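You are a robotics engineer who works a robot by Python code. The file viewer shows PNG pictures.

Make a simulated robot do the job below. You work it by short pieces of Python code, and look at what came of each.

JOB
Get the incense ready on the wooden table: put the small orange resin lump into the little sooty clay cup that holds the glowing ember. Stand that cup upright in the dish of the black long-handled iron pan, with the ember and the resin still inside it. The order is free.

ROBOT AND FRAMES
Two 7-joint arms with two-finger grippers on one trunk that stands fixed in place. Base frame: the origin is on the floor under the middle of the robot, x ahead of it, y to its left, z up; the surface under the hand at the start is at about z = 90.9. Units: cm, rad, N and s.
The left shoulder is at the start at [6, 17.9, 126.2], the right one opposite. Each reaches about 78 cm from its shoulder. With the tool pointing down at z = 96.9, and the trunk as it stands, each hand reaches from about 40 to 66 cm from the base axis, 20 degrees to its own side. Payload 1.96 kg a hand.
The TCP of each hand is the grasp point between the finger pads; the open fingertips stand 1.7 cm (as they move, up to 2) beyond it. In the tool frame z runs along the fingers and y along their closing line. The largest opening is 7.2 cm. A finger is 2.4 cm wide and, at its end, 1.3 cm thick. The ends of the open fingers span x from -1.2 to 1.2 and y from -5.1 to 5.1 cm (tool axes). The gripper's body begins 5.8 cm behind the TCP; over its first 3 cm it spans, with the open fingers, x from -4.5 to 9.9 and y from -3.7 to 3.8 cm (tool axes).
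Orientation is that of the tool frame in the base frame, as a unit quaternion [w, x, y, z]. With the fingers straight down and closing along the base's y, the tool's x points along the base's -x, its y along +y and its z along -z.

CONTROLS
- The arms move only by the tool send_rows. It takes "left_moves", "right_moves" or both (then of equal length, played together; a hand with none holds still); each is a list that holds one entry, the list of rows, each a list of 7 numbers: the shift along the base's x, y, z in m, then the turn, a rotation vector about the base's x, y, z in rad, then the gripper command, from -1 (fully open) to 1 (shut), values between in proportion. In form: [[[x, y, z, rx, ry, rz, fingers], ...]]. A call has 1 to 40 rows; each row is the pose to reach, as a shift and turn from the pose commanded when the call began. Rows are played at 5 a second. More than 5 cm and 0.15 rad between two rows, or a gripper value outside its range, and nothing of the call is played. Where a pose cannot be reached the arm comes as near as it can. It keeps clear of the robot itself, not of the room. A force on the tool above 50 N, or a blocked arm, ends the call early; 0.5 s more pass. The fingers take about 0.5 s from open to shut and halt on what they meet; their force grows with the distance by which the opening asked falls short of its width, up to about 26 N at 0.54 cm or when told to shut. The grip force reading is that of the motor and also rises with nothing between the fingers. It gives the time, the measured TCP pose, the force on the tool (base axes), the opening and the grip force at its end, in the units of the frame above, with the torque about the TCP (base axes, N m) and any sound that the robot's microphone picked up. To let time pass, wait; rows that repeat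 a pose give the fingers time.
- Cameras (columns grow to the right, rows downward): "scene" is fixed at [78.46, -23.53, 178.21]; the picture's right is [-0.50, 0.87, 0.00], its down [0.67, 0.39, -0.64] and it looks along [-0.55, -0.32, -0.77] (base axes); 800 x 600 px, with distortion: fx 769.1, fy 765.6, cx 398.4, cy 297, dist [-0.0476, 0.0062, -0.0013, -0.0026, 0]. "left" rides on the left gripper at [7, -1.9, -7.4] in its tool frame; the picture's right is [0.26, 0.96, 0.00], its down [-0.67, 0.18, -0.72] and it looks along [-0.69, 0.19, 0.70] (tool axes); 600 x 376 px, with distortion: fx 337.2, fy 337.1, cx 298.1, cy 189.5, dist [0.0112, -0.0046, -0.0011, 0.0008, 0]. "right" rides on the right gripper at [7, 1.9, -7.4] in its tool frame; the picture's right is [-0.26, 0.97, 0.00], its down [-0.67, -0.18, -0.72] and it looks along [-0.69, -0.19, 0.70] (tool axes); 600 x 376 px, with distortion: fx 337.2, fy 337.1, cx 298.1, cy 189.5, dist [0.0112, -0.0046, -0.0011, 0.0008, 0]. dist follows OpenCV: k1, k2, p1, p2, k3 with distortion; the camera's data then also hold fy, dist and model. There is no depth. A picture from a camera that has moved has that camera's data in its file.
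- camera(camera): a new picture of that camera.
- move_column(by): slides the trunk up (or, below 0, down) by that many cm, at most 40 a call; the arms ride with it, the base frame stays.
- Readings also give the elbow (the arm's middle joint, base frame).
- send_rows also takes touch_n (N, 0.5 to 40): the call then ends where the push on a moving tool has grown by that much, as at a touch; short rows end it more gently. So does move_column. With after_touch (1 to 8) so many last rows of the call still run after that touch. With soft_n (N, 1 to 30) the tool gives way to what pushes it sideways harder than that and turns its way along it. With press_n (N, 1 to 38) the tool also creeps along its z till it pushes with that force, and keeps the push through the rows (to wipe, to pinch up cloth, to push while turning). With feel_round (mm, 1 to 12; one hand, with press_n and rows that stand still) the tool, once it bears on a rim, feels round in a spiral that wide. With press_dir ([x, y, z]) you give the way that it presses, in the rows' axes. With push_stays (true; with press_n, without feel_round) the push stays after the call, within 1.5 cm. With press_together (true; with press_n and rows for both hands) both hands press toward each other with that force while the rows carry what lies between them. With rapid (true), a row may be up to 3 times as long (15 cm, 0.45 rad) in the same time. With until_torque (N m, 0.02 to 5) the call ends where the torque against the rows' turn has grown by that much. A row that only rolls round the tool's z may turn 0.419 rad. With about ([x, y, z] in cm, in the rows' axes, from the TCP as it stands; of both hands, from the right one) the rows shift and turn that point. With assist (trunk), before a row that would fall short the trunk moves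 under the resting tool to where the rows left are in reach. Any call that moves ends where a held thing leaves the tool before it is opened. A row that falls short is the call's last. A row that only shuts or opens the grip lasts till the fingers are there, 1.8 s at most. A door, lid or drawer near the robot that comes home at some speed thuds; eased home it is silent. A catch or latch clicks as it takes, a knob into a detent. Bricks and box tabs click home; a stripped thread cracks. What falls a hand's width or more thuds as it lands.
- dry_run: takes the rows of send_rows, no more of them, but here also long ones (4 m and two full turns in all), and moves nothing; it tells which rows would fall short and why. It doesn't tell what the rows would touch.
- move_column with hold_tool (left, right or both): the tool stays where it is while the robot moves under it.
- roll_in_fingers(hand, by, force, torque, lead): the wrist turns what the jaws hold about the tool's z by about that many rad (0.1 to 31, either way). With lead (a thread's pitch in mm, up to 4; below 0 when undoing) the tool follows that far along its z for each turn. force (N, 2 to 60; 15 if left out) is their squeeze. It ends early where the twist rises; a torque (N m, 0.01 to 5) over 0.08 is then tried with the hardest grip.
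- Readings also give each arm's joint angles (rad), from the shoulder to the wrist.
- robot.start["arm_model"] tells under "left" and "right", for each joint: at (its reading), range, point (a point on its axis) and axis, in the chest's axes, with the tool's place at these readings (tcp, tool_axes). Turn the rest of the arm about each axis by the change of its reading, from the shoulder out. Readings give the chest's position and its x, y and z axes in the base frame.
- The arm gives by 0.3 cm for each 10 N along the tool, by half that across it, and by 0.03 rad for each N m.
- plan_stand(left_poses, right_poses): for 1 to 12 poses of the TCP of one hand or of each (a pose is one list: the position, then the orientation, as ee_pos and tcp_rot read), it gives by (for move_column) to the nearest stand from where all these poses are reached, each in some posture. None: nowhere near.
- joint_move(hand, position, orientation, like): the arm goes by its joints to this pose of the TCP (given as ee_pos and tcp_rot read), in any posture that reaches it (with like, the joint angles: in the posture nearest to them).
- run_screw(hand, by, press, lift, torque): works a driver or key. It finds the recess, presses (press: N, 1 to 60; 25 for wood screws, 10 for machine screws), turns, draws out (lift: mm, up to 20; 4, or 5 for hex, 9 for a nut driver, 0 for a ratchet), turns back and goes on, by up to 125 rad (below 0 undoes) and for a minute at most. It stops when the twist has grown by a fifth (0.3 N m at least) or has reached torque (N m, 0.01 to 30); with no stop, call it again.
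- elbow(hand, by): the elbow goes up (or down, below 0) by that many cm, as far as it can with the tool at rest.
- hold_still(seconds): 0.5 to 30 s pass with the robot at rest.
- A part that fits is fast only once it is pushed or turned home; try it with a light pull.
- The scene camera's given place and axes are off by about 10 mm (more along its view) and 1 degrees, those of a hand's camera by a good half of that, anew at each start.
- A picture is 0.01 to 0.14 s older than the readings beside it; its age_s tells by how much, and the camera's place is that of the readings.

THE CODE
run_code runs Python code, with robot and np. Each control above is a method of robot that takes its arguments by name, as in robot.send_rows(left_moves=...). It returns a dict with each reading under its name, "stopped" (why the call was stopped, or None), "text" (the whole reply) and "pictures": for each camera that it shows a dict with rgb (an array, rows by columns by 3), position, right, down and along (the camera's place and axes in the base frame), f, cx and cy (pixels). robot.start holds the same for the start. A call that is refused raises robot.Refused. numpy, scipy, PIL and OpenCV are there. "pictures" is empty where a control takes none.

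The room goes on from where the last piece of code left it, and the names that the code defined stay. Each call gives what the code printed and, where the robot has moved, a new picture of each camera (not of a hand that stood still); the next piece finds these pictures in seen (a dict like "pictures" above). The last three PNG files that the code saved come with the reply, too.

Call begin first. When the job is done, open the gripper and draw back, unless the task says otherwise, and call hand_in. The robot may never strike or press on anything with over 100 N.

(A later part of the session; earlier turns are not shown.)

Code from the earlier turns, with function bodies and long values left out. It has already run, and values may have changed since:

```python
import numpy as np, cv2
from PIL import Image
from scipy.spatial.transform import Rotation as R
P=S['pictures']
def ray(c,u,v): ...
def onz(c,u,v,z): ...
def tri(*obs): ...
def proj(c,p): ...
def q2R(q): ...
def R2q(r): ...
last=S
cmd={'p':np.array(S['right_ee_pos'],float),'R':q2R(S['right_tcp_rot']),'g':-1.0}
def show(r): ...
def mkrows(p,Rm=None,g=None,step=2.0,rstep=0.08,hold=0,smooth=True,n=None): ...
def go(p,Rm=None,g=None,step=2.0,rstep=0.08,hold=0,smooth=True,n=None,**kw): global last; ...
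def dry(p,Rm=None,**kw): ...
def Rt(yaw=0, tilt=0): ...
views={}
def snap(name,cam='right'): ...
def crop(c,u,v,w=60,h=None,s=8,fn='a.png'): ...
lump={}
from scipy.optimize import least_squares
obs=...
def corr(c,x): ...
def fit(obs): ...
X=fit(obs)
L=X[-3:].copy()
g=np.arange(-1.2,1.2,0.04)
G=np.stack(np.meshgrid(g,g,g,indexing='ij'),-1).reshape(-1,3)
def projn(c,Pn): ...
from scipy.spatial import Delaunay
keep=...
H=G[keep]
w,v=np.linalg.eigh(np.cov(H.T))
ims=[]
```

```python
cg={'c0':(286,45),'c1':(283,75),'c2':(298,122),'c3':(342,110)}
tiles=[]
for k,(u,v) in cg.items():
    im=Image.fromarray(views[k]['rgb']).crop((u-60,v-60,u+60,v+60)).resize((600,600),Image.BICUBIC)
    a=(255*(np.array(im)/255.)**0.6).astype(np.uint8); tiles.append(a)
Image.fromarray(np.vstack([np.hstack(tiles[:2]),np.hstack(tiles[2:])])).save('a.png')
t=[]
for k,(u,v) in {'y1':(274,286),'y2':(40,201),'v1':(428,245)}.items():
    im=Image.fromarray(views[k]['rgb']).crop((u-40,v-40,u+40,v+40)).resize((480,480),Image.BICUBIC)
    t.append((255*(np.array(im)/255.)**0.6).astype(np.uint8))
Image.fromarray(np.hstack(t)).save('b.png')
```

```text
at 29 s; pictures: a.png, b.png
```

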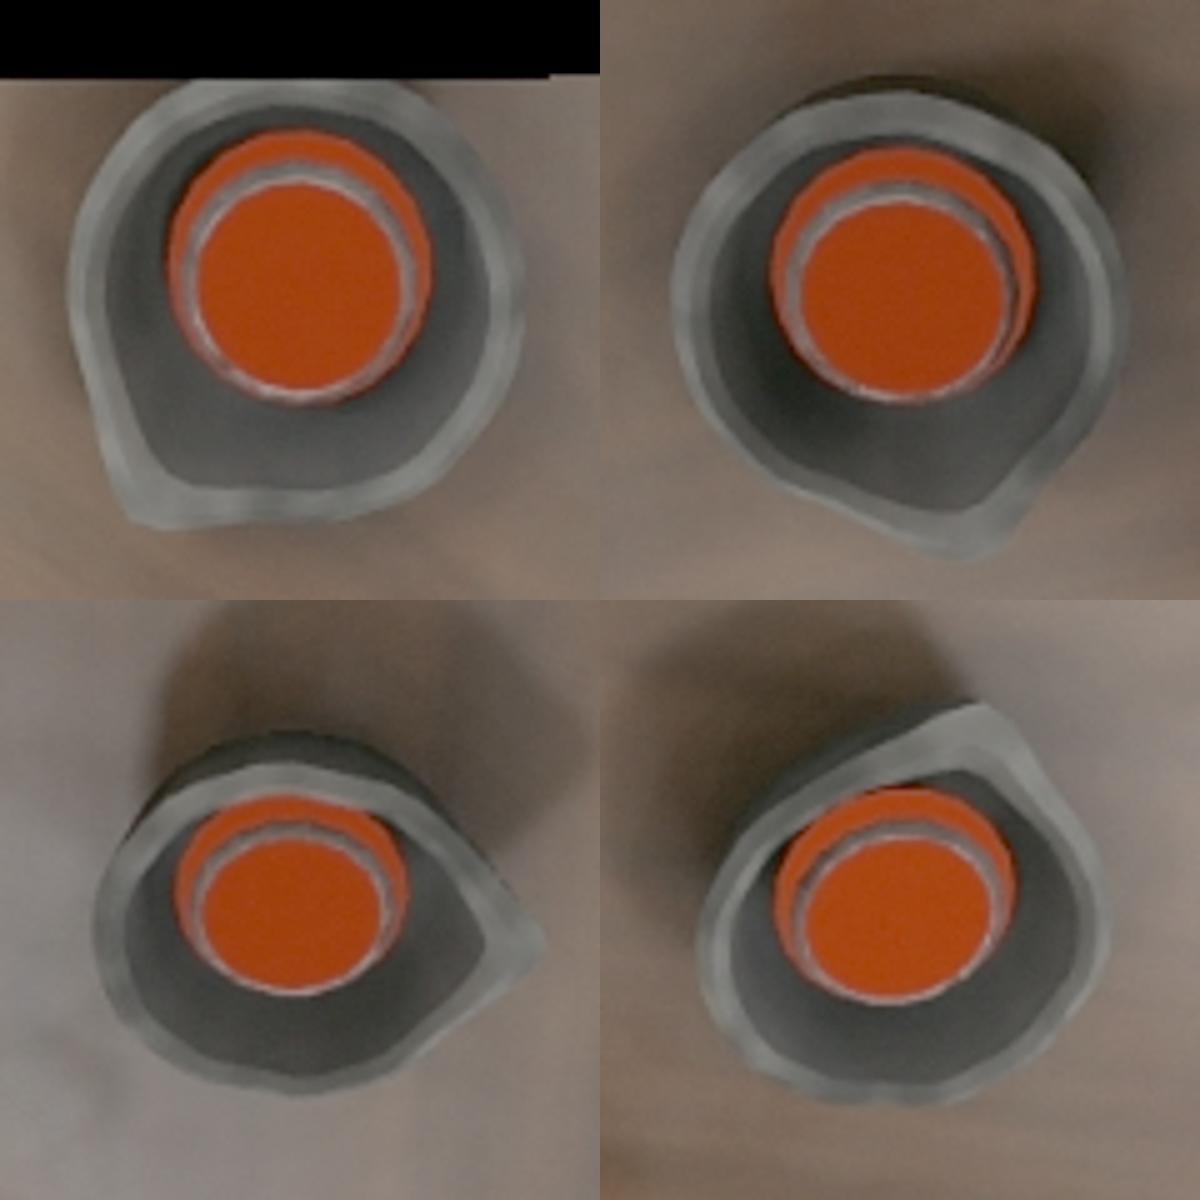

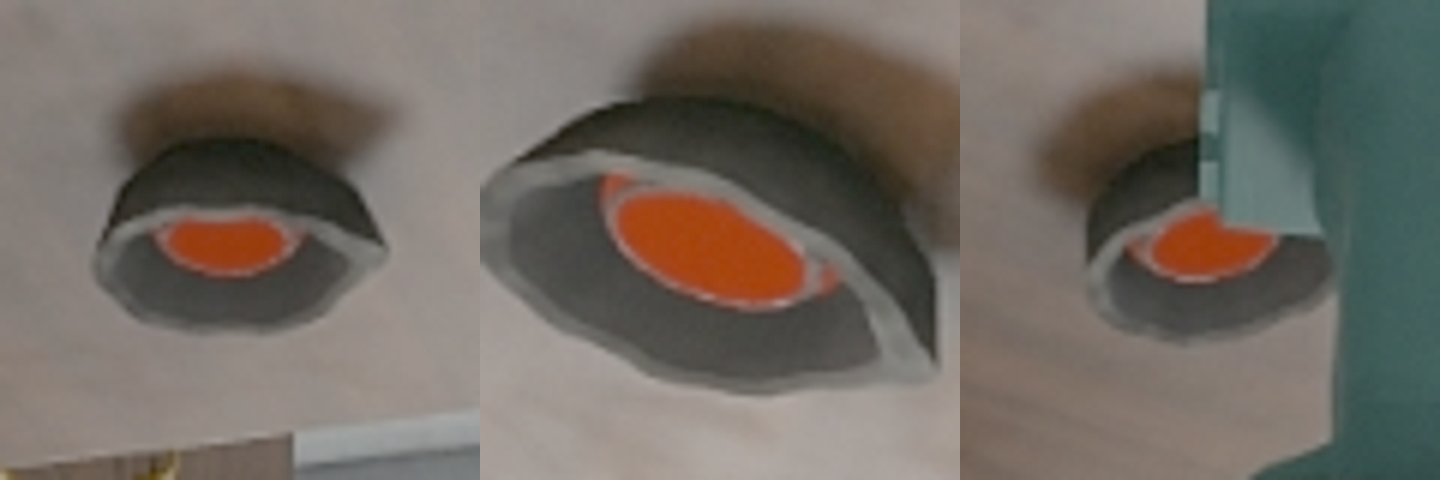

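```python
obs['E']={'c0':(285.6,41.8),'c1':(283.4,74.4),'c2':(296,124.6),'c3':(341.2,113.4),'y1':(271.2,285.9),'y2':(38.1,201.6)}
obs['SP']={'c0':(252.6,89),'c1':(297.6,126),'c2':(346.6,130),'c3':(358.2,70.2),'y1':(297.9,288.3),'y2':(75.4,223.6)}
X=fit(obs)
def ortho(c,cen,z,half=4,ppc=50,gam=0.6):
    n=int(2*half*ppc); a=(np.arange(n)+.5)/ppc-half
    # picture: right=+x, up=+y
    Pn=np.stack([cen[0]+a[None,:]+0*a[:,None],cen[1]-a[:,None]+0*a[None,:],np.full((n,n),z)],-1).reshape(-1,3)
    uv=projn(c,Pn).reshape(n,n,2).astype(np.float32)
    im=cv2.remap(c['rgb'],uv[...,0],uv[...,1],cv2.INTER_CUBIC)
    im=(255*(im/255.)**gam).astype(np.uint8)
    for k in range(-int(half),int(half)+1):
        j=int((k+half)*ppc)
        if 0<=j<n:
            col=(0,255,0) if k==0 else (0,120,255)
            im[j,::4]=col; im[::4,j]=col
    return im
E=X[-6:-3]; SP=X[-3:]
t=[ortho(corr(views[k],X),E,SP[2]) for k in ['c0','c1','c2','c3','y1','y2']]
Image.fromarray(np.vstack([np.hstack(t[:3]),np.hstack(t[3:])])).save('a.png')
```

```text
offs [ 0.21 -0.67  0.08] [-0.47  0.2  -0.79] sd [0.04 0.03 0.4 ] rms 1.2616064527589281
A [ 19.94 -59.67  92.36] [0.02 0.02 0.41]
B [ 16.09 -63.5   92.44] [0.04 0.04 0.41]
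C [ 13.51 -60.71  92.62] [0.04 0.08 0.42]
D [ 17.21 -57.03  92.37] [0.02 0.02 0.41]
L [ 20.11 -53.9   91.27] [0.04 0.04 0.41]
E [ 39.64 -47.85  91.95] [0.02 0.02 0.4 ]
SP [ 37.7  -45.93  92.54] [0.02 0.02 0.4 ]
[ 1.66 -0.78  0.84  1.02 -2.1  -0.1  -1.28 -1.38  1.6   1.41  1.13  0.22
  1.62  0.68 -0.57 -1.83 -0.21  0.83 -0.31 -0.42  2.07  0.31  0.91  1.2
  1.55  1.32 -2.19 -1.3   1.23  0.03 -2.15 -1.   -0.18 -0.1   0.15  0.33
 -1.22 -0.77  0.44  0.82 -1.02  0.36  0.92 -0.46 -1.   -0.95 -0.47 -0.83
  2.31  0.73 -2.92  0.69  0.67 -0.35 -0.39  0.59 -1.24 -2.44 -0.04  0.42
  2.66  1.57 -3.45  1.17  1.03 -1.16 -0.2   0.14]
at 29 s; pictures: a.png
```

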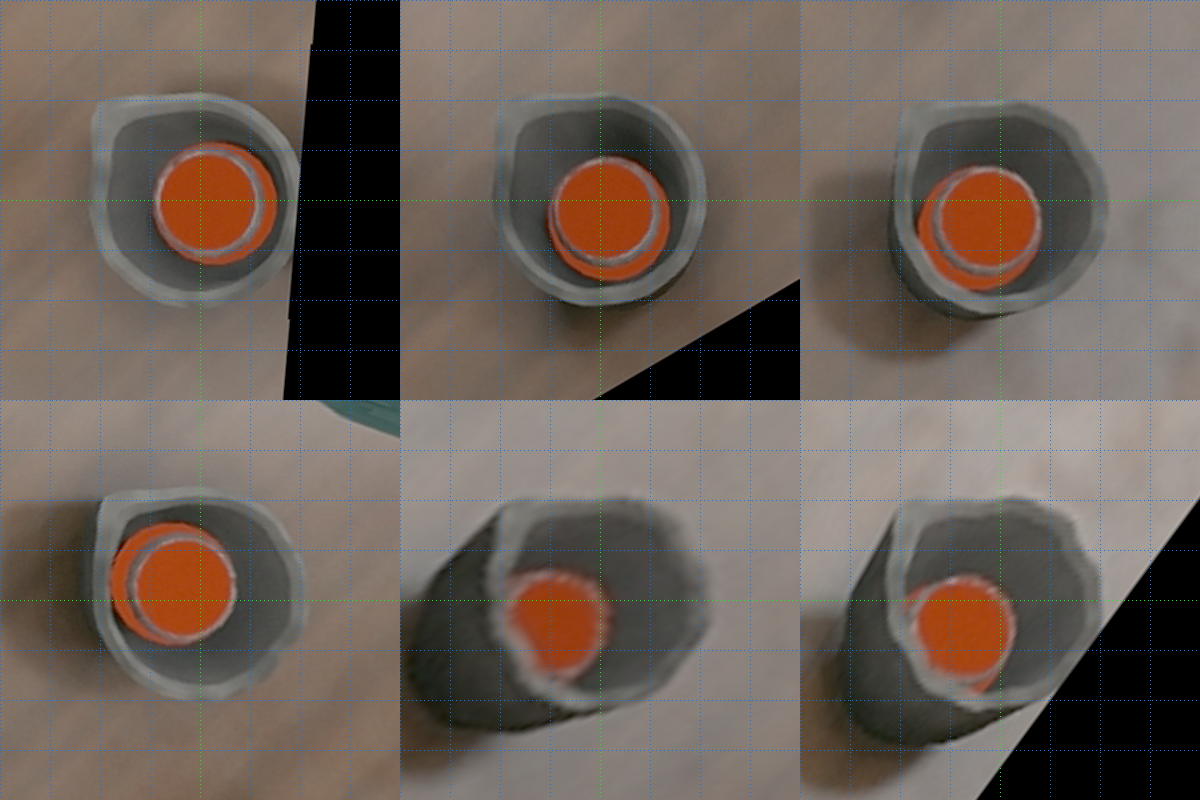

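```python
for t in (15,20,25,30,35,40,45):
    r=robot.plan_stand(right_poses=[[54,-63,98]+R2q(Rt(136,t)),[54,-63,103]+R2q(Rt(136,t)),[39.6,-47.85,93]+R2q(Rt(136,t))])
    print(t,r['text'])
print(Rt(136,35).as_matrix())
```

```text
15 by: None
20 by: None
25 by: None
30 by: None
35 by: -10.0
40 by: -10.0
45 by: -10.0
[[ 0.59 -0.69  0.41]
 [-0.57 -0.72 -0.4 ]
 [ 0.57  0.   -0.82]]
at 29 s; pictures: scene
```

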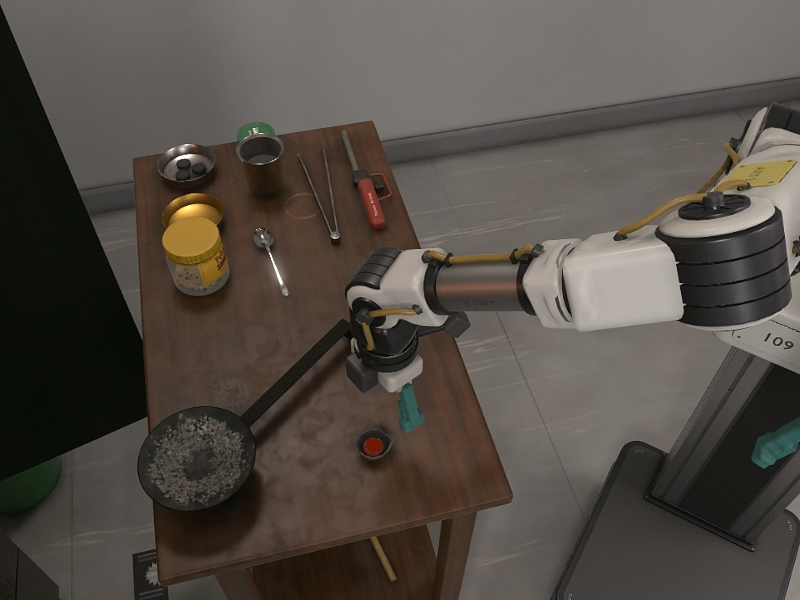

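```python
gw=lambda w:1-w/3.6
r=go([20.1,-53.9,100],Rt(-40),g=gw(2.6),step=3,hold=2)
r=go([20.1,-53.9,95.5],Rt(-40),step=1.5,hold=3)
c=snap('l0'); cc=corr(c,X)
im=cv2.resize(c['rgb'],None,fx=2,fy=2,interpolation=cv2.INTER_CUBIC)
def mark(im,cc,p,col=(0,255,0),s=2):
    u,v=(proj(cc,p)+.5)*s-.5; cv2.circle(im,(int(round(u)),int(round(v))),2,col,-1)
L=X[18:21]; mark(im,cc,L)
for y in(-1.3,1.3):
    for x in(-1.2,1.2):
        for z in (0,2.0):
            mark(im,cc,c['tcp']+c['R'].apply([x,y,z]),(255,0,0) if z else (255,255,0))
Image.fromarray(im).save('c.png')
```

```text
t 31.5 stop None pos [20.13, -53.88, 100.17] rot [0.001, 0.34, 0.941, 0.003] F [-1.0, -0.5, -0.2] T [0.0, -0.01, 0.01] w 2.66 gf 0.0 
  q [0.293, 1.185, -1.101, 1.93, -1.808, -1.023, 1.773] elbow [29.48, -28.32, 134.68] chest [0.17, -0.13, 126.14]
t 33.2 stop None pos [20.12, -53.82, 95.67] rot [0.001, 0.34, 0.941, 0.003] F [1.3, 0.1, -0.4] T [0.01, 0.0, 0.01] w 2.66 gf 0.2 
  q [0.347, 1.272, -1.004, 1.88, -1.717, -0.958, 1.742] elbow [29.71, -29.47, 132.5] chest [0.17, -0.14, 126.14]
at 33 s; pictures: scene, right, c.png
```

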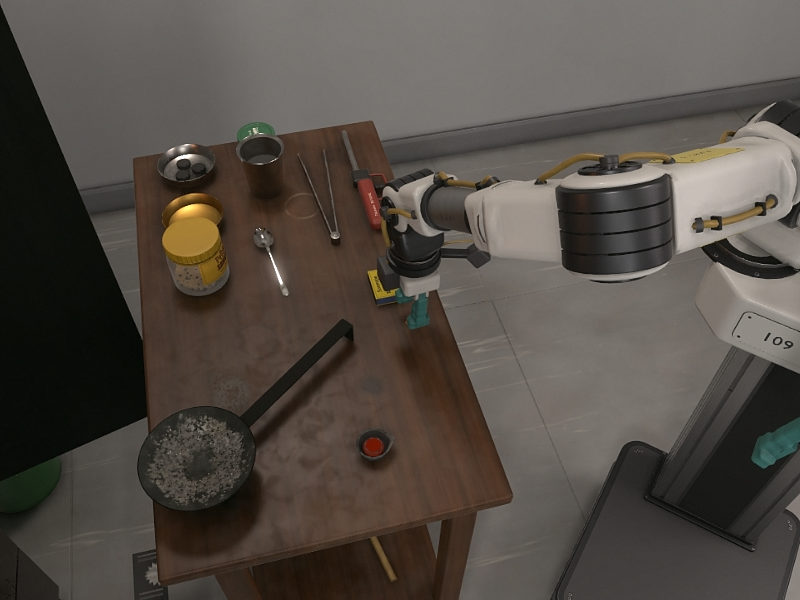

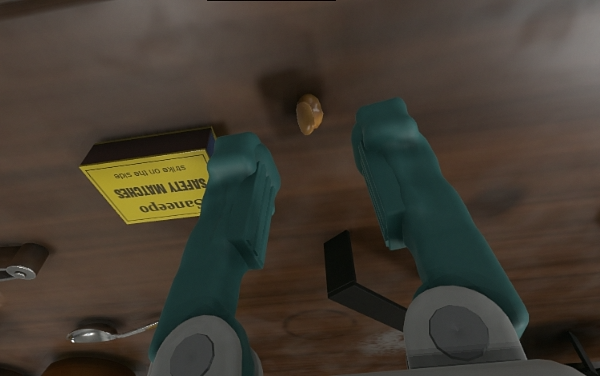

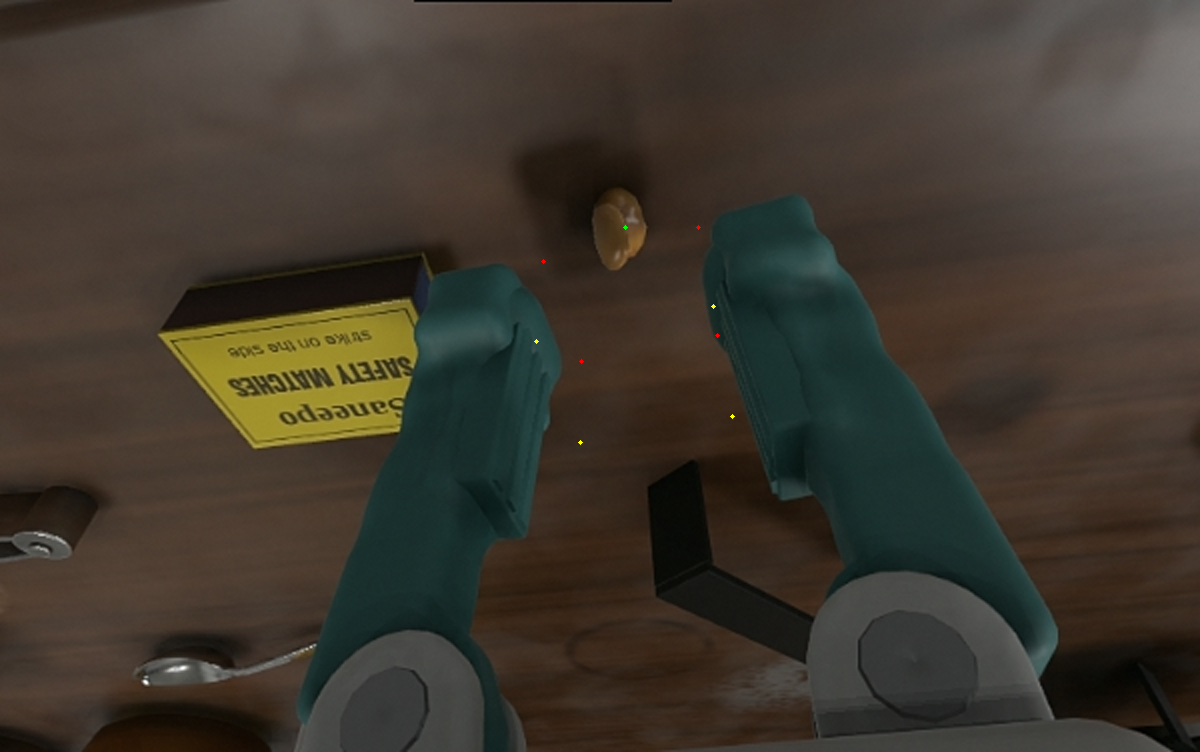

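```python
def ontool(c,u,v,x):
    cc=corr(c,X); o,d=ray(cc,u,v); Ri=c['R'].inv(); o=Ri.apply(o-c['tcp']); d=Ri.apply(d)
    return o+d*(x-o[0])/d[0]
c=views['l0']
for n,(u,v) in dict(Lprox=(505,535),Ldist=(520,328),Ltip=(510,267),Rprox=(778,497),Rdist=(724,290),Rtip=(718,216),pivL=(384,712),pivR=(917,665)).items():
    print(n,ontool(c,u/2,v/2,1.0))
c=views['v1']
for n,(u,v) in dict(Lprox=(432,553),Ldist=(392,345),Ltip=(378,305),Rprox=(865,487),Rdist=(872,250),Rtip=(885,185)).items():
    print(n,ontool(c,u/2,v/2,1.0))
c=robot.camera(camera='scene')['pictures']['scene']
crop(c,418,300,50,s=10)
Image.fromarray(P['scene']['rgb']).crop((350,20,460,130)).resize((990,990),Image.BICUBIC).save('b.png')
```

```text
Lprox [ 1.   -1.56 -3.09]
Ldist [ 1.   -1.66  0.61]
Ltip [ 1.   -1.97  2.31]
Rprox [ 1.    1.59 -3.12]
Rdist [1.   1.51 0.53]
Rtip [1.   1.67 2.45]
pivL [ 1.   -2.68 -4.95]
pivR [ 1.    2.41 -5.01]
Lprox [ 1.   -2.23 -3.28]
Ldist [ 1.   -3.62  0.68]
Ltip [ 1.   -4.15  1.85]
Rprox [ 1.    2.62 -3.25]
Rdist [1.   3.77 0.59]
Rtip [1.   4.39 2.1 ]
a.png origin 368 250 scale 10
at 33 s; pictures: a.png, b.png
```

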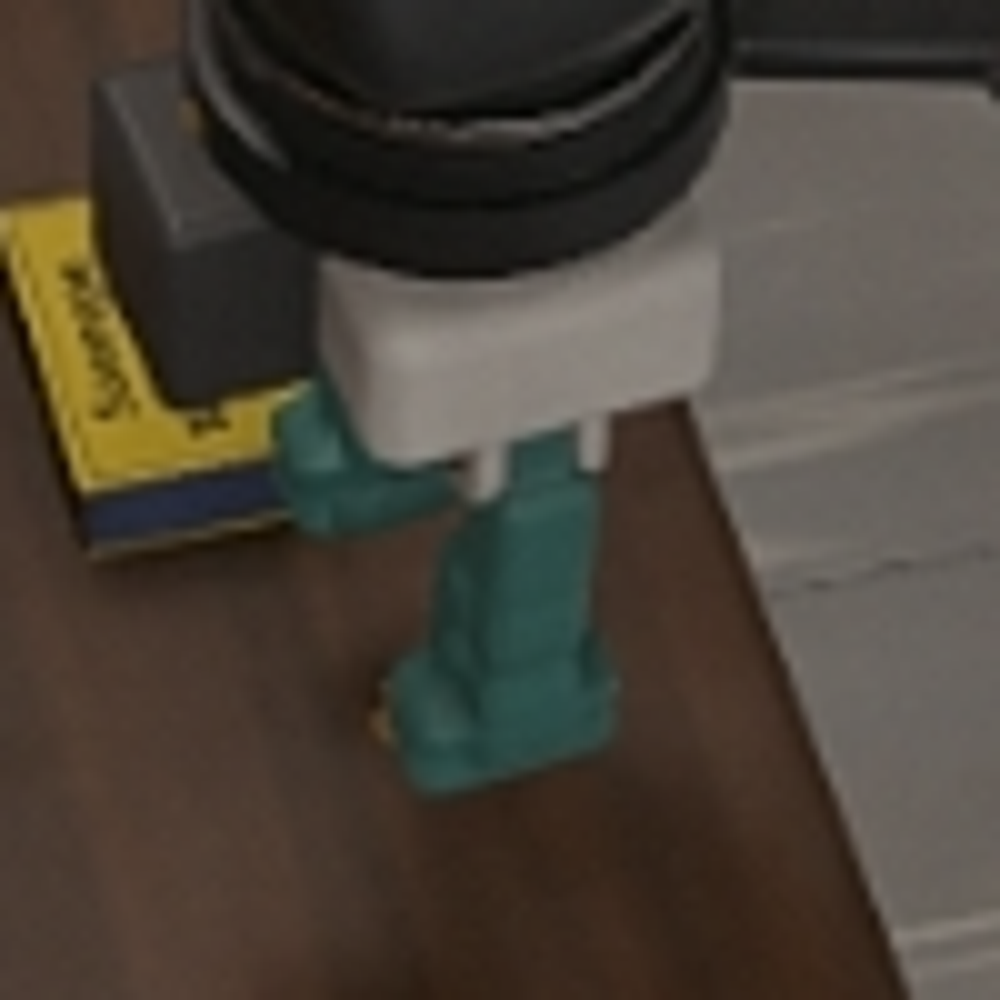

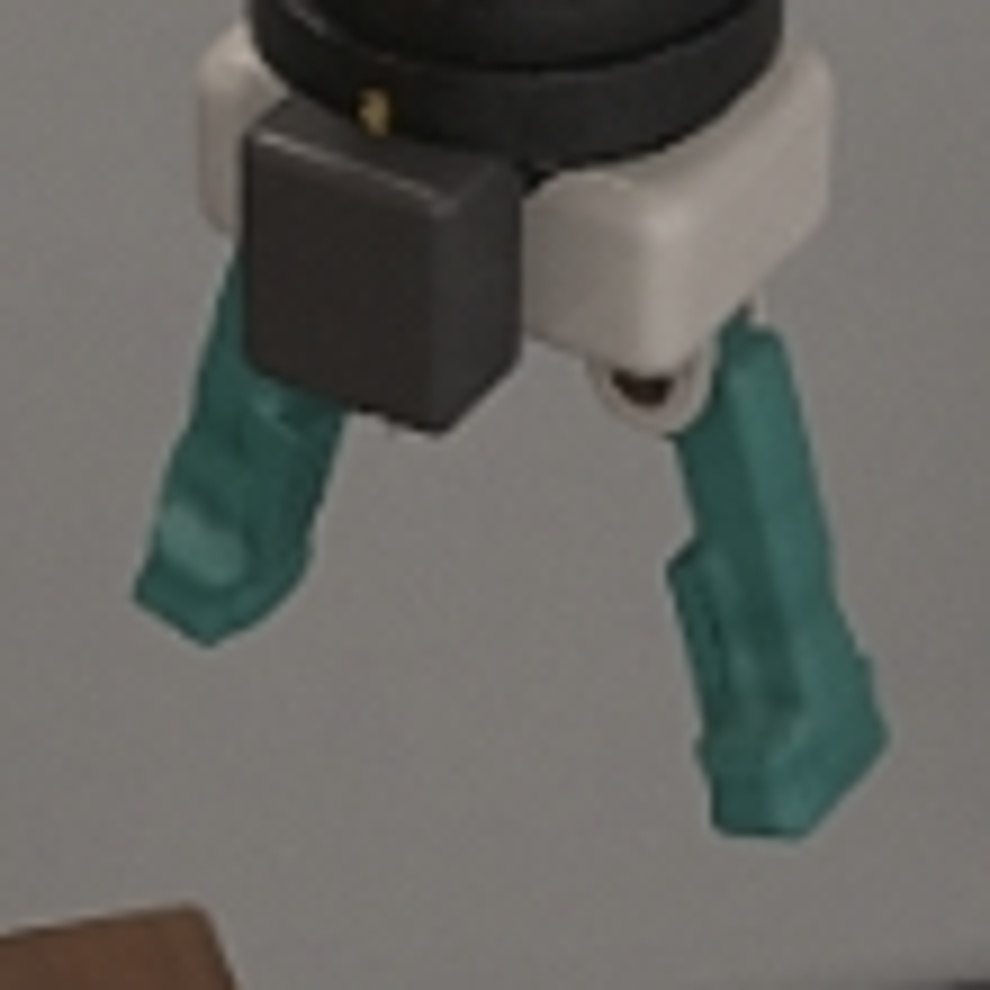

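```python
r=go([20.1,-53.95,93.7],step=1.0,hold=2)
c=snap('l1')
r=go([20.1,-53.95,92.2],n=15,smooth=False,touch_n=3)
c2=snap('l2')
Image.fromarray(np.hstack([cv2.resize(k['rgb'][60:260,200:420],None,fx=3,fy=3,interpolation=cv2.INTER_CUBIC) for k in (c,c2)])).save('c.png')
```

```text
t 34.4 stop None pos [20.15, -53.96, 93.84] rot [0.001, 0.34, 0.941, 0.003] F [-0.7, -0.2, 0.3] T [0.0, -0.01, 0.01] w 2.66 gf 0.0 
  q [0.37, 1.311, -0.969, 1.854, -1.684, -0.934, 1.731] elbow [29.8, -30.29, 131.18] chest [0.17, -0.14, 126.14]
NOT AS PLANNED: time_s: 37.5
left_ee_pos: [33.68, -5.74, 117.51]
left_tcp_rot: [-0.001, 0.001, 1.0, 0.001]
left_force: [0.1, 0.2, -0.2]
left_ft_torque: [0.01, 0.02, 0.0]
left_grip_width: 7.18
left_finger_force: 0.1
left_joint angles: [-0.682, 0.199, 0.026, 1.995, -0.007, 0.948, 0.712]
left_elbow: [12.94, 12.05, 152.0]
right_ee_pos: [20.11, -53.83, 92.96]
right_tcp_rot: [0.001, 0.34, 0.941, 0.002]
right_force: [-0.5, -1.2, 0.7]
right_ft_torque: [0.0, 0.02, 0.02]
right_grip_width: 2.66
right_finger_force: 0.3
right_joint angles: [0.38, 1.332, -0.951, 1.836, -1.669, -0.922, 1.73]
right_elbow: [29.94, -30.7, 130.99]
right joints allow a turn about the tool's z of: [1.222, -5.411]
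trunk travel left (down, up): [-80.6, 18.4]
chest position: [0.1, -0.12, 125.98]
chest axes: [[1.0, 0.0, -0.0012], [0.0, 1.0, 0.0015], [0.0012, -0.0015, 1.0]]
stopped in row 13 (right hand): the force on the tool changed by as much as was asked; the commanded pose now lies on the row's line, as far along as the tool got
t 37.5 stop stopped in row 13 (right hand): the force on the tool changed by as much as was asked; the commanded pose now lies on the row's line, as far along as the tool got pos [20.11, -53.83, 92.96] rot [0.001, 0.34, 0.941, 0.002] F [-0.5, -1.2, 0.7] T [0.0, 0.02, 0.02] w 2.66 gf 0.3 
  q [0.38, 1.332, -0.951, 1.836, -1.669, -0.922, 1.73] elbow [29.94, -30.7, 130.99] chest [0.1, -0.12, 125.98]
at 38 s; pictures: scene, right, c.png
```

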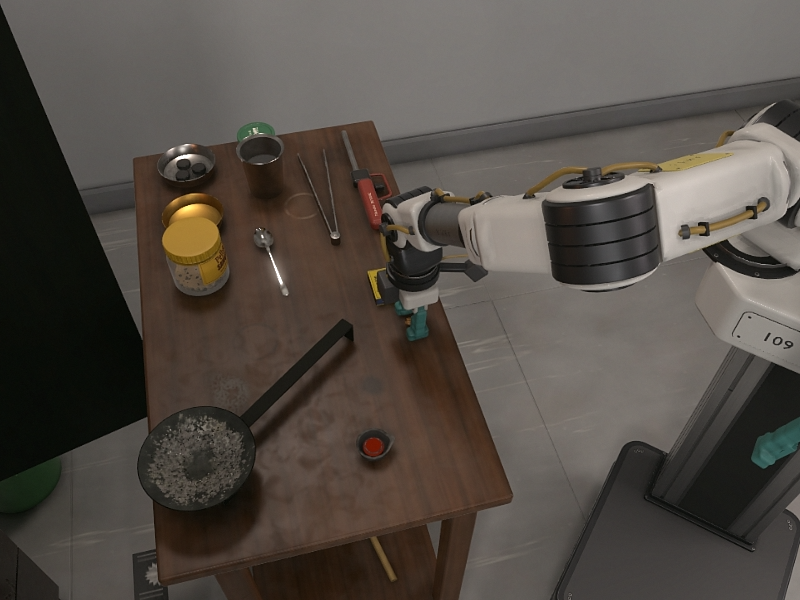

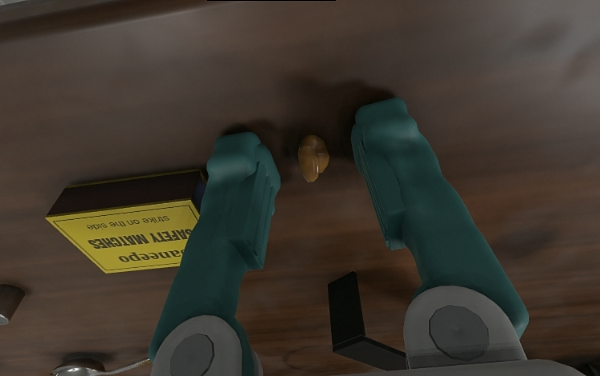

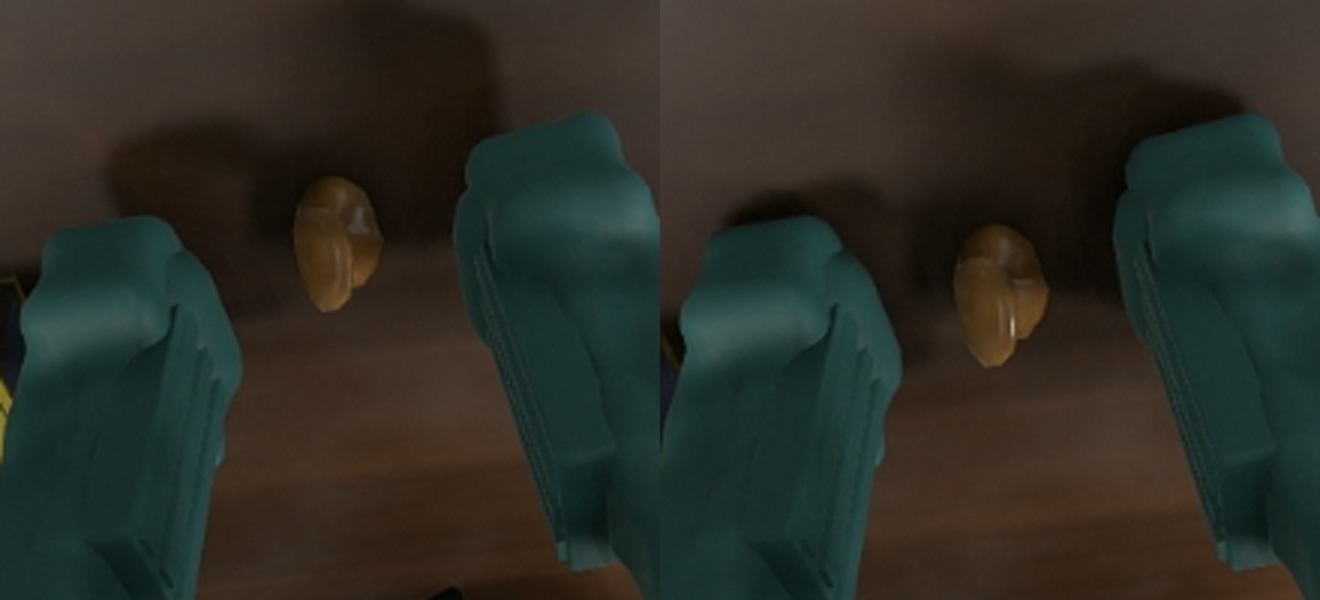

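```python
def grip(ws,hold=3):
    global last
    rows=[[0,0,0,0,0,0,float(gw(w))] for w in ws]; rows+=[rows[-1]]*hold
    r=robot.send_rows(right_moves=[rows]); last=r; cmd['g']=float(gw(ws[-1])); show(r); return r
r=go(cmd['p']+[0,0,0.1],n=2,hold=1)
r=grip([2.2,1.8,1.4]); c=snap('l3')
r=grip([1.05,0.7]); c2=snap('l4')
Image.fromarray(np.hstack([cv2.resize(k['rgb'][60:260,200:420],None,fx=3,fy=3,interpolation=cv2.INTER_CUBIC) for k in (c,c2)])).save('c.png')
```

```text
t 38.3 stop None pos [20.05, -53.81, 93.01] rot [0.001, 0.34, 0.941, 0.003] F [0.0, -0.1, 0.5] T [0.02, 0.0, 0.01] w 2.66 gf 0.0 
  q [0.38, 1.328, -0.953, 1.838, -1.669, -0.923, 1.728] elbow [29.94, -30.7, 130.99] chest [0.1, -0.13, 125.99]
t 40.3 stop None pos [20.01, -53.85, 92.96] rot [0.003, 0.34, 0.94, 0.001] F [0.6, -0.1, -0.5] T [-0.01, 0.0, 0.02] w 1.45 gf 0.2 
  q [0.38, 1.33, -0.951, 1.84, -1.665, -0.92, 1.724] elbow [29.94, -30.7, 130.99] chest [0.1, -0.13, 125.99]
t 41.7 stop None pos [20.08, -53.75, 93.08] rot [0.002, 0.34, 0.94, 0.0] F [-0.7, -0.2, 3.7] T [0.02, -0.03, -0.04] w 0.91 gf 4.2 
  q [0.379, 1.326, -0.955, 1.84, -1.67, -0.923, 1.73] elbow [29.6, -30.5, 130.69] chest [0.08, -0.08, 125.99]
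at 42 s; pictures: scene, right, c.png
```

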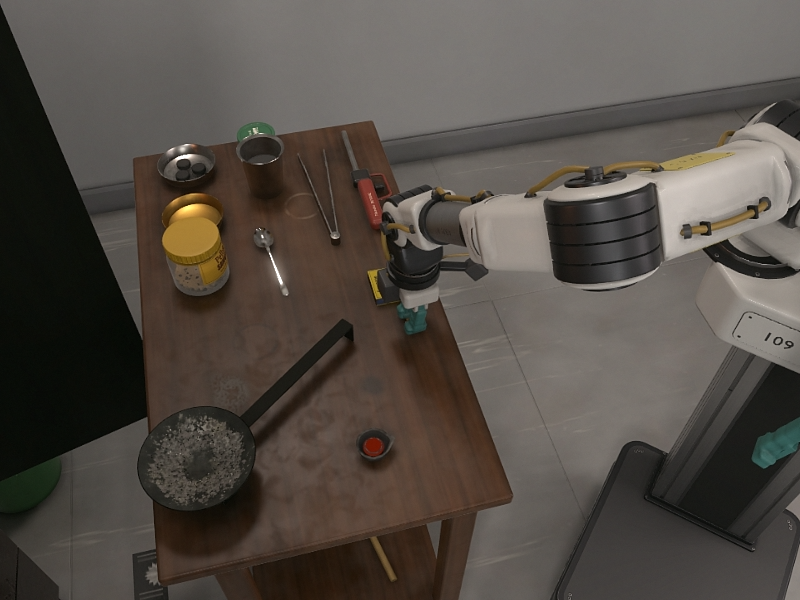

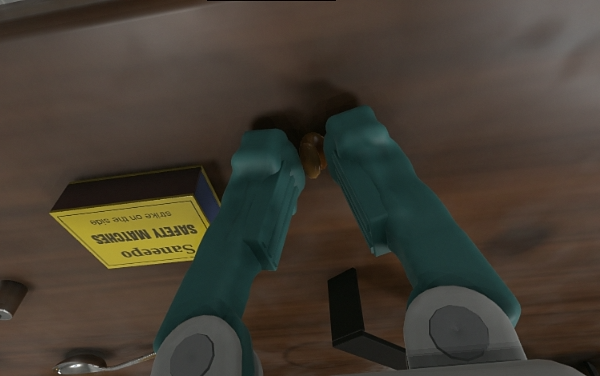

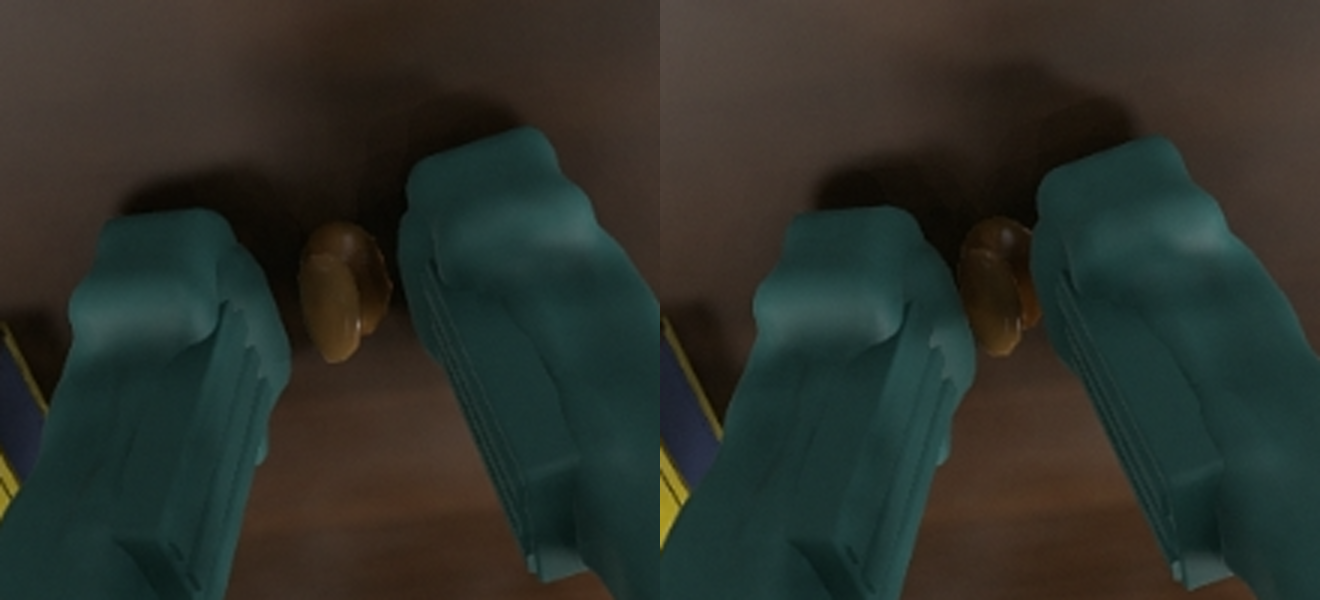

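```python
r=go(cmd['p']+[0,0,0.5],n=4,hold=3); c=snap('l5')
r=go(cmd['p']+[0,0,0.8],n=4,hold=4); c2=snap('l6')
Image.fromarray(np.hstack([cv2.resize(k['rgb'][60:260,200:420],None,fx=3,fy=3,interpolation=cv2.INTER_CUBIC) for k in (c,c2)])).save('c.png')
```

```text
NOT AS PLANNED: time_s: 43.1
left_ee_pos: [33.68, -5.74, 117.52]
left_tcp_rot: [-0.001, 0.001, 1.0, 0.001]
left_force: [0.6, 0.3, 0.8]
left_ft_torque: [-0.04, 0.04, 0.02]
left_grip_width: 7.18
left_finger_force: 0.1
left_joint angles: [-0.682, 0.199, 0.026, 1.997, -0.007, 0.948, 0.712]
left_elbow: [12.94, 12.05, 152.0]
right_ee_pos: [20.18, -53.83, 93.39]
right_tcp_rot: [0.001, 0.34, 0.94, 0.002]
right_force: [-0.3, 0.0, 0.2]
right_ft_torque: [-0.03, 0.0, 0.0]
right_grip_width: 0.68
right_finger_force: 0.1
right_joint angles: [0.374, 1.319, -0.962, 1.847, -1.676, -0.927, 1.73]
right_elbow: [29.83, -30.15, 130.76]
right joints allow a turn about the tool's z of: [1.222, -5.411]
trunk travel left (down, up): [-80.6, 18.4]
chest position: [0.1, -0.14, 125.99]
chest axes: [[1.0, 0.0, -0.0012], [0.0, 1.0, 0.0016], [0.0012, -0.0016, 1.0]]
stopped in row 5 (right hand): the held thing left the tool; the commanded pose is now the measured one
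t 43.1 stop stopped in row 5 (right hand): the held thing left the tool; the commanded pose is now the measured one pos [20.18, -53.83, 93.39] rot [0.001, 0.34, 0.94, 0.002] F [-0.3, 0.0, 0.2] T [-0.03, 0.0, 0.0] w 0.68 gf 0.1 
  q [0.374, 1.319, -0.962, 1.847, -1.676, -0.927, 1.73] elbow [29.83, -30.15, 130.76] chest [0.1, -0.14, 125.99]
t 44.7 stop None pos [20.04, -53.88, 94.27] rot [0.001, 0.34, 0.94, 0.002] F [0.0, 0.7, -0.5] T [-0.02, 0.0, 0.04] w 0.68 gf 0.0 
  q [0.365, 1.302, -0.976, 1.861, -1.689, -0.937, 1.731] elbow [29.92, -29.75, 131.41] chest [0.1, -0.13, 125.99]
at 45 s; pictures: scene, right, c.png
```

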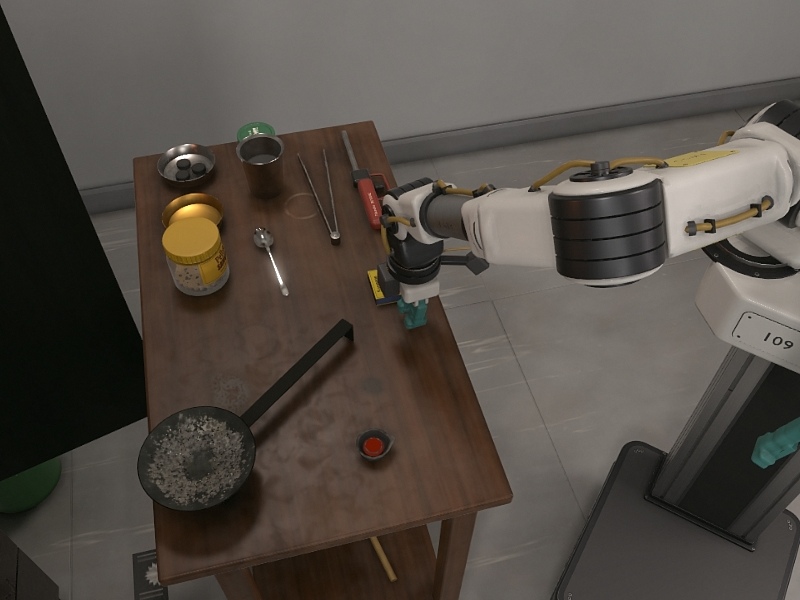

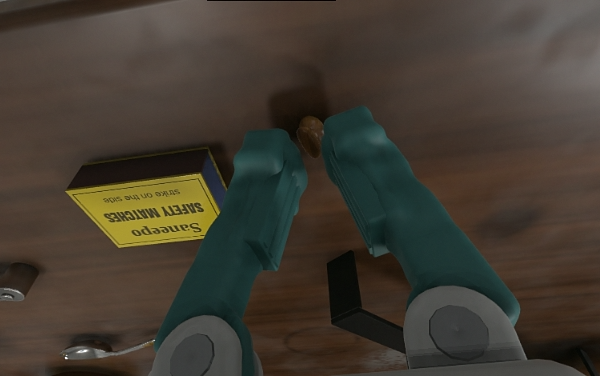

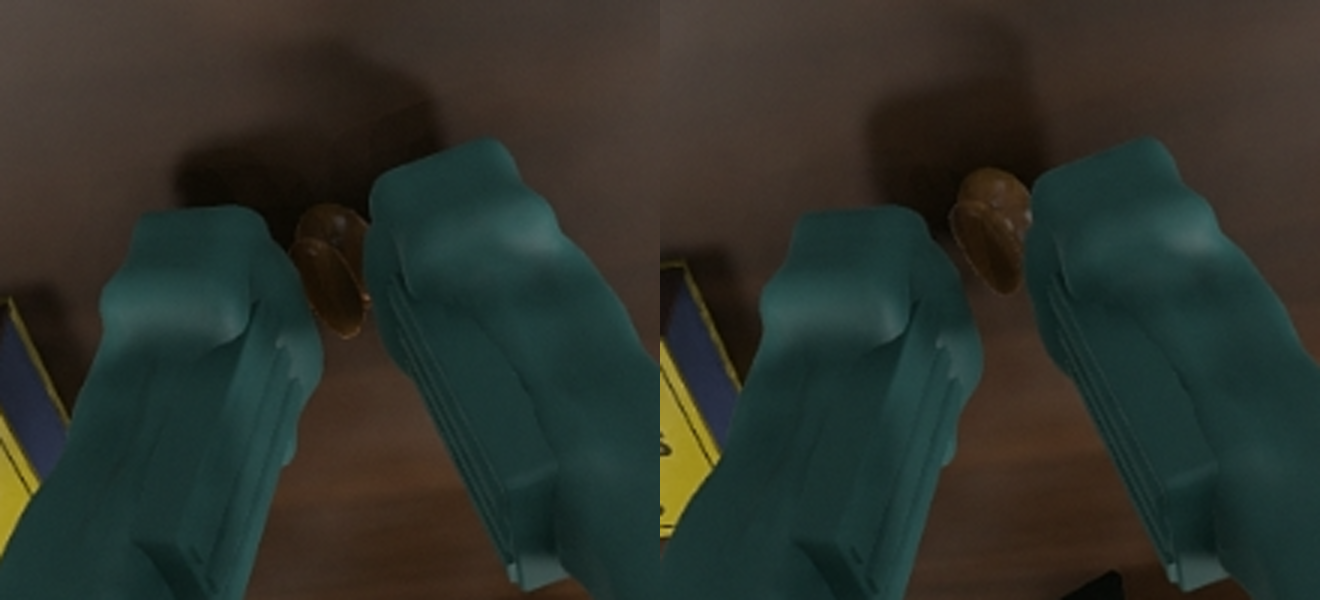

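```python
r=go([20.1,-53.9,95.5],Rt(-40),hold=1)
r=grip([3,4,5]); c=snap('m0')
r=go([20.1,-53.9,103],step=2.5,hold=1)
crop(c,310,115,40,s=10)
dry([35.5,-15.5,115.1],Rt(90,-30),step=4,rstep=0.14)
```

```text
t 45.5 stop None pos [19.85, -53.94, 95.45] rot [0.001, 0.34, 0.94, 0.002] F [0.2, 0.0, 0.2] T [-0.01, -0.01, -0.04] w 0.68 gf 0.0 
  q [0.353, 1.278, -1.002, 1.876, -1.714, -0.955, 1.738] elbow [29.98, -29.64, 132.09] chest [0.1, -0.13, 125.99]
t 48.1 stop None pos [19.95, -53.85, 95.53] rot [0.004, 0.341, 0.94, -0.002] F [-0.5, 0.5, 0.4] T [0.01, -0.02, -0.04] w 4.98 gf 0.1 
  q [0.349, 1.272, -1.002, 1.885, -1.709, -0.951, 1.731] elbow [30.01, -29.78, 132.37] chest [0.1, -0.13, 125.99]
t 49.5 stop None pos [19.92, -53.91, 103.26] rot [0.003, 0.341, 0.94, -0.001] F [0.6, -1.0, 0.5] T [0.01, 0.05, 0.02] w 4.98 gf 0.0 
  q [0.257, 1.134, -1.171, 1.953, -1.862, -1.063, 1.791] elbow [29.41, -27.29, 136.08] chest [0.09, -0.12, 125.99]
a.png origin 270 75 scale 10
every row is in reach
at 49 s; pictures: scene, right, a.png
```

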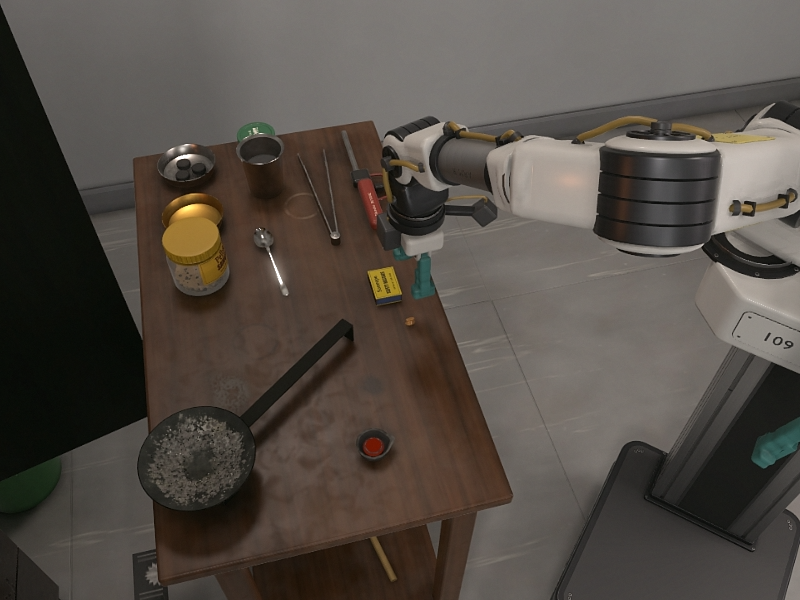

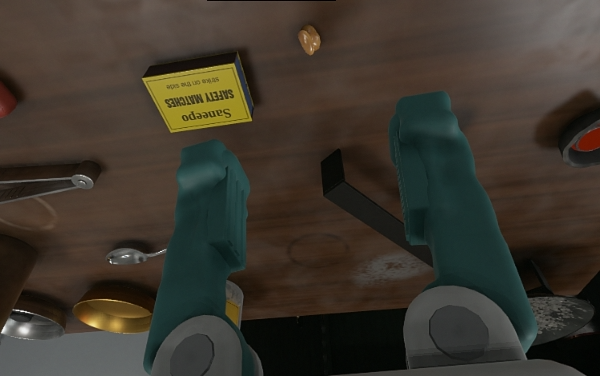

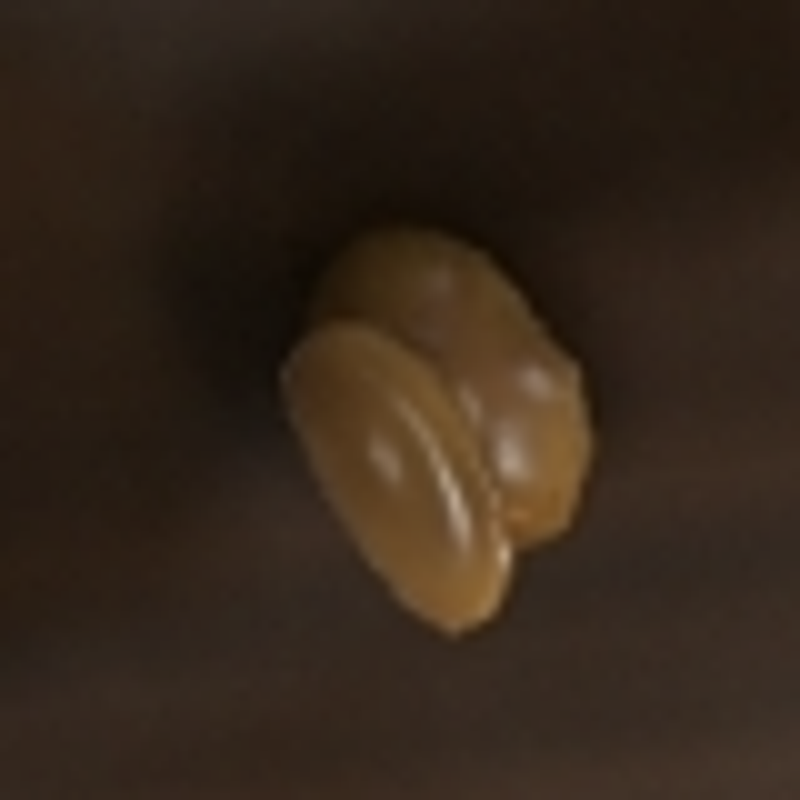

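```python
rows=[[0,0,0,0,0,float(-np.pi/2*i/12),float(gw(1.0))] for i in range(1,13)]
r=robot.send_rows(left_moves=[rows]); print(r['stopped'],r['left_ee_pos'],r['left_tcp_rot'],r['left_grip_width'])
r=go([30,-38,113],Rt(40,-10),g=-1,step=4,rstep=0.14)
r=go([35.5,-20,115],Rt(90,-30),step=4,rstep=0.14,hold=2)
c=snap('f0')
```

```text
None [33.53, -5.69, 117.59] [0.0, 0.707, 0.707, -0.001] 1.04
t 56.8 stop None pos [29.95, -37.99, 112.95] rot [0.082, -0.341, 0.936, 0.03] F [0.6, 0.2, -0.3] T [0.01, 0.0, 0.0] w 7.14 gf 0.1 
  q [-0.478, 0.607, -1.436, 2.267, -2.201, -1.047, 0.904] elbow [21.46, -13.49, 147.84] chest [0.12, -0.12, 126.12]
t 59.5 stop None pos [35.39, -20.02, 115.13] rot [0.186, -0.681, 0.684, 0.184] F [0.4, -0.2, -0.3] T [0.0, 0.05, 0.0] w 7.14 gf 0.0 
  q [-0.75, 0.408, -1.223, 2.243, -2.238, -1.25, 0.557] elbow [16.8, -12.25, 150.23] chest [0.13, -0.08, 126.12]
at 60 s; pictures: scene, right, left
```

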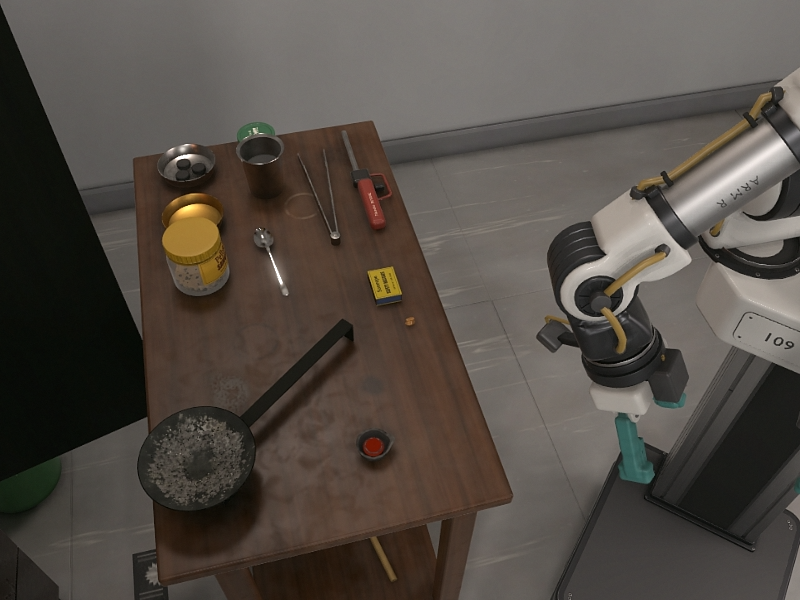

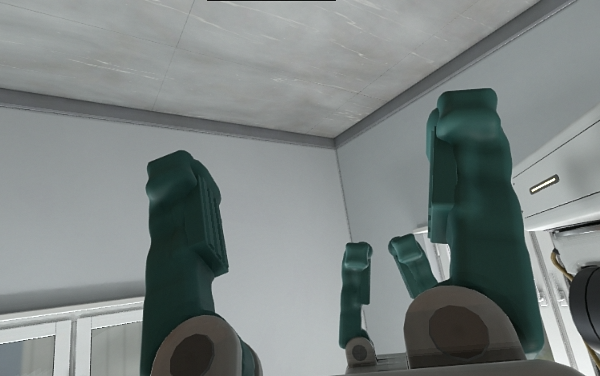

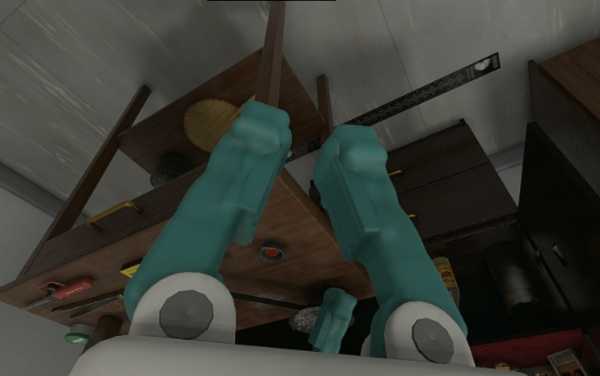

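```python
r=go([35.3,-16,116],Rt(90,-30),step=2,hold=3)
c=snap('f1'); cc=corr(c,X)
lp=np.array(r['left_ee_pos']); lR=q2R(r['left_tcp_rot']); print(cc['position'],lp)
def ortho_plane(c,o,ex,ey,hw,hh,ppc,gam=0.6,grid=0.5):
    nx,ny=int(2*hw*ppc),int(2*hh*ppc)
    a=(np.arange(nx)+.5)/ppc-hw; b=(np.arange(ny)+.5)/ppc-hh
    Pn=(np.array(o)+a[None,:,None]*np.array(ex)+b[:,None,None]*np.array(ey)).reshape(-1,3)
    uv=projn(c,Pn).reshape(ny,nx,2).astype(np.float32)
    im=cv2.remap(c['rgb'],uv[...,0],uv[...,1],cv2.INTER_CUBIC); im=(255*(im/255.)**gam).astype(np.uint8)
    for k in np.arange(-20,20,grid):
        col=(255,0,0) if abs(k)<1e-6 else (255,255,0)
        j=int((k+hw)*ppc); i=int((k+hh)*ppc)
        if 0<=j<nx: im[::6,j]=col
        if 0<=i<ny: im[i,::6]=col
    return im
Image.fromarray(ortho_plane(cc,lp,lR.apply([0,1,0]),lR.apply([0,0,1]),3.5,3.5,140)).save('a.png')
```

```text
t 61.0 stop None pos [35.09, -15.94, 115.92] rot [0.186, -0.681, 0.684, 0.184] F [0.1, -0.4, 0.6] T [0.02, -0.01, 0.01] w 7.14 gf 0.1 
  q [-0.974, 0.293, -1.299, 2.292, -2.272, -1.164, 0.712] elbow [13.51, -12.59, 151.97] chest [0.12, -0.07, 126.12]
[ 33.78 -25.75 118.77] [ 33.51  -5.65 117.59]
at 61 s; pictures: scene, right, a.png
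```

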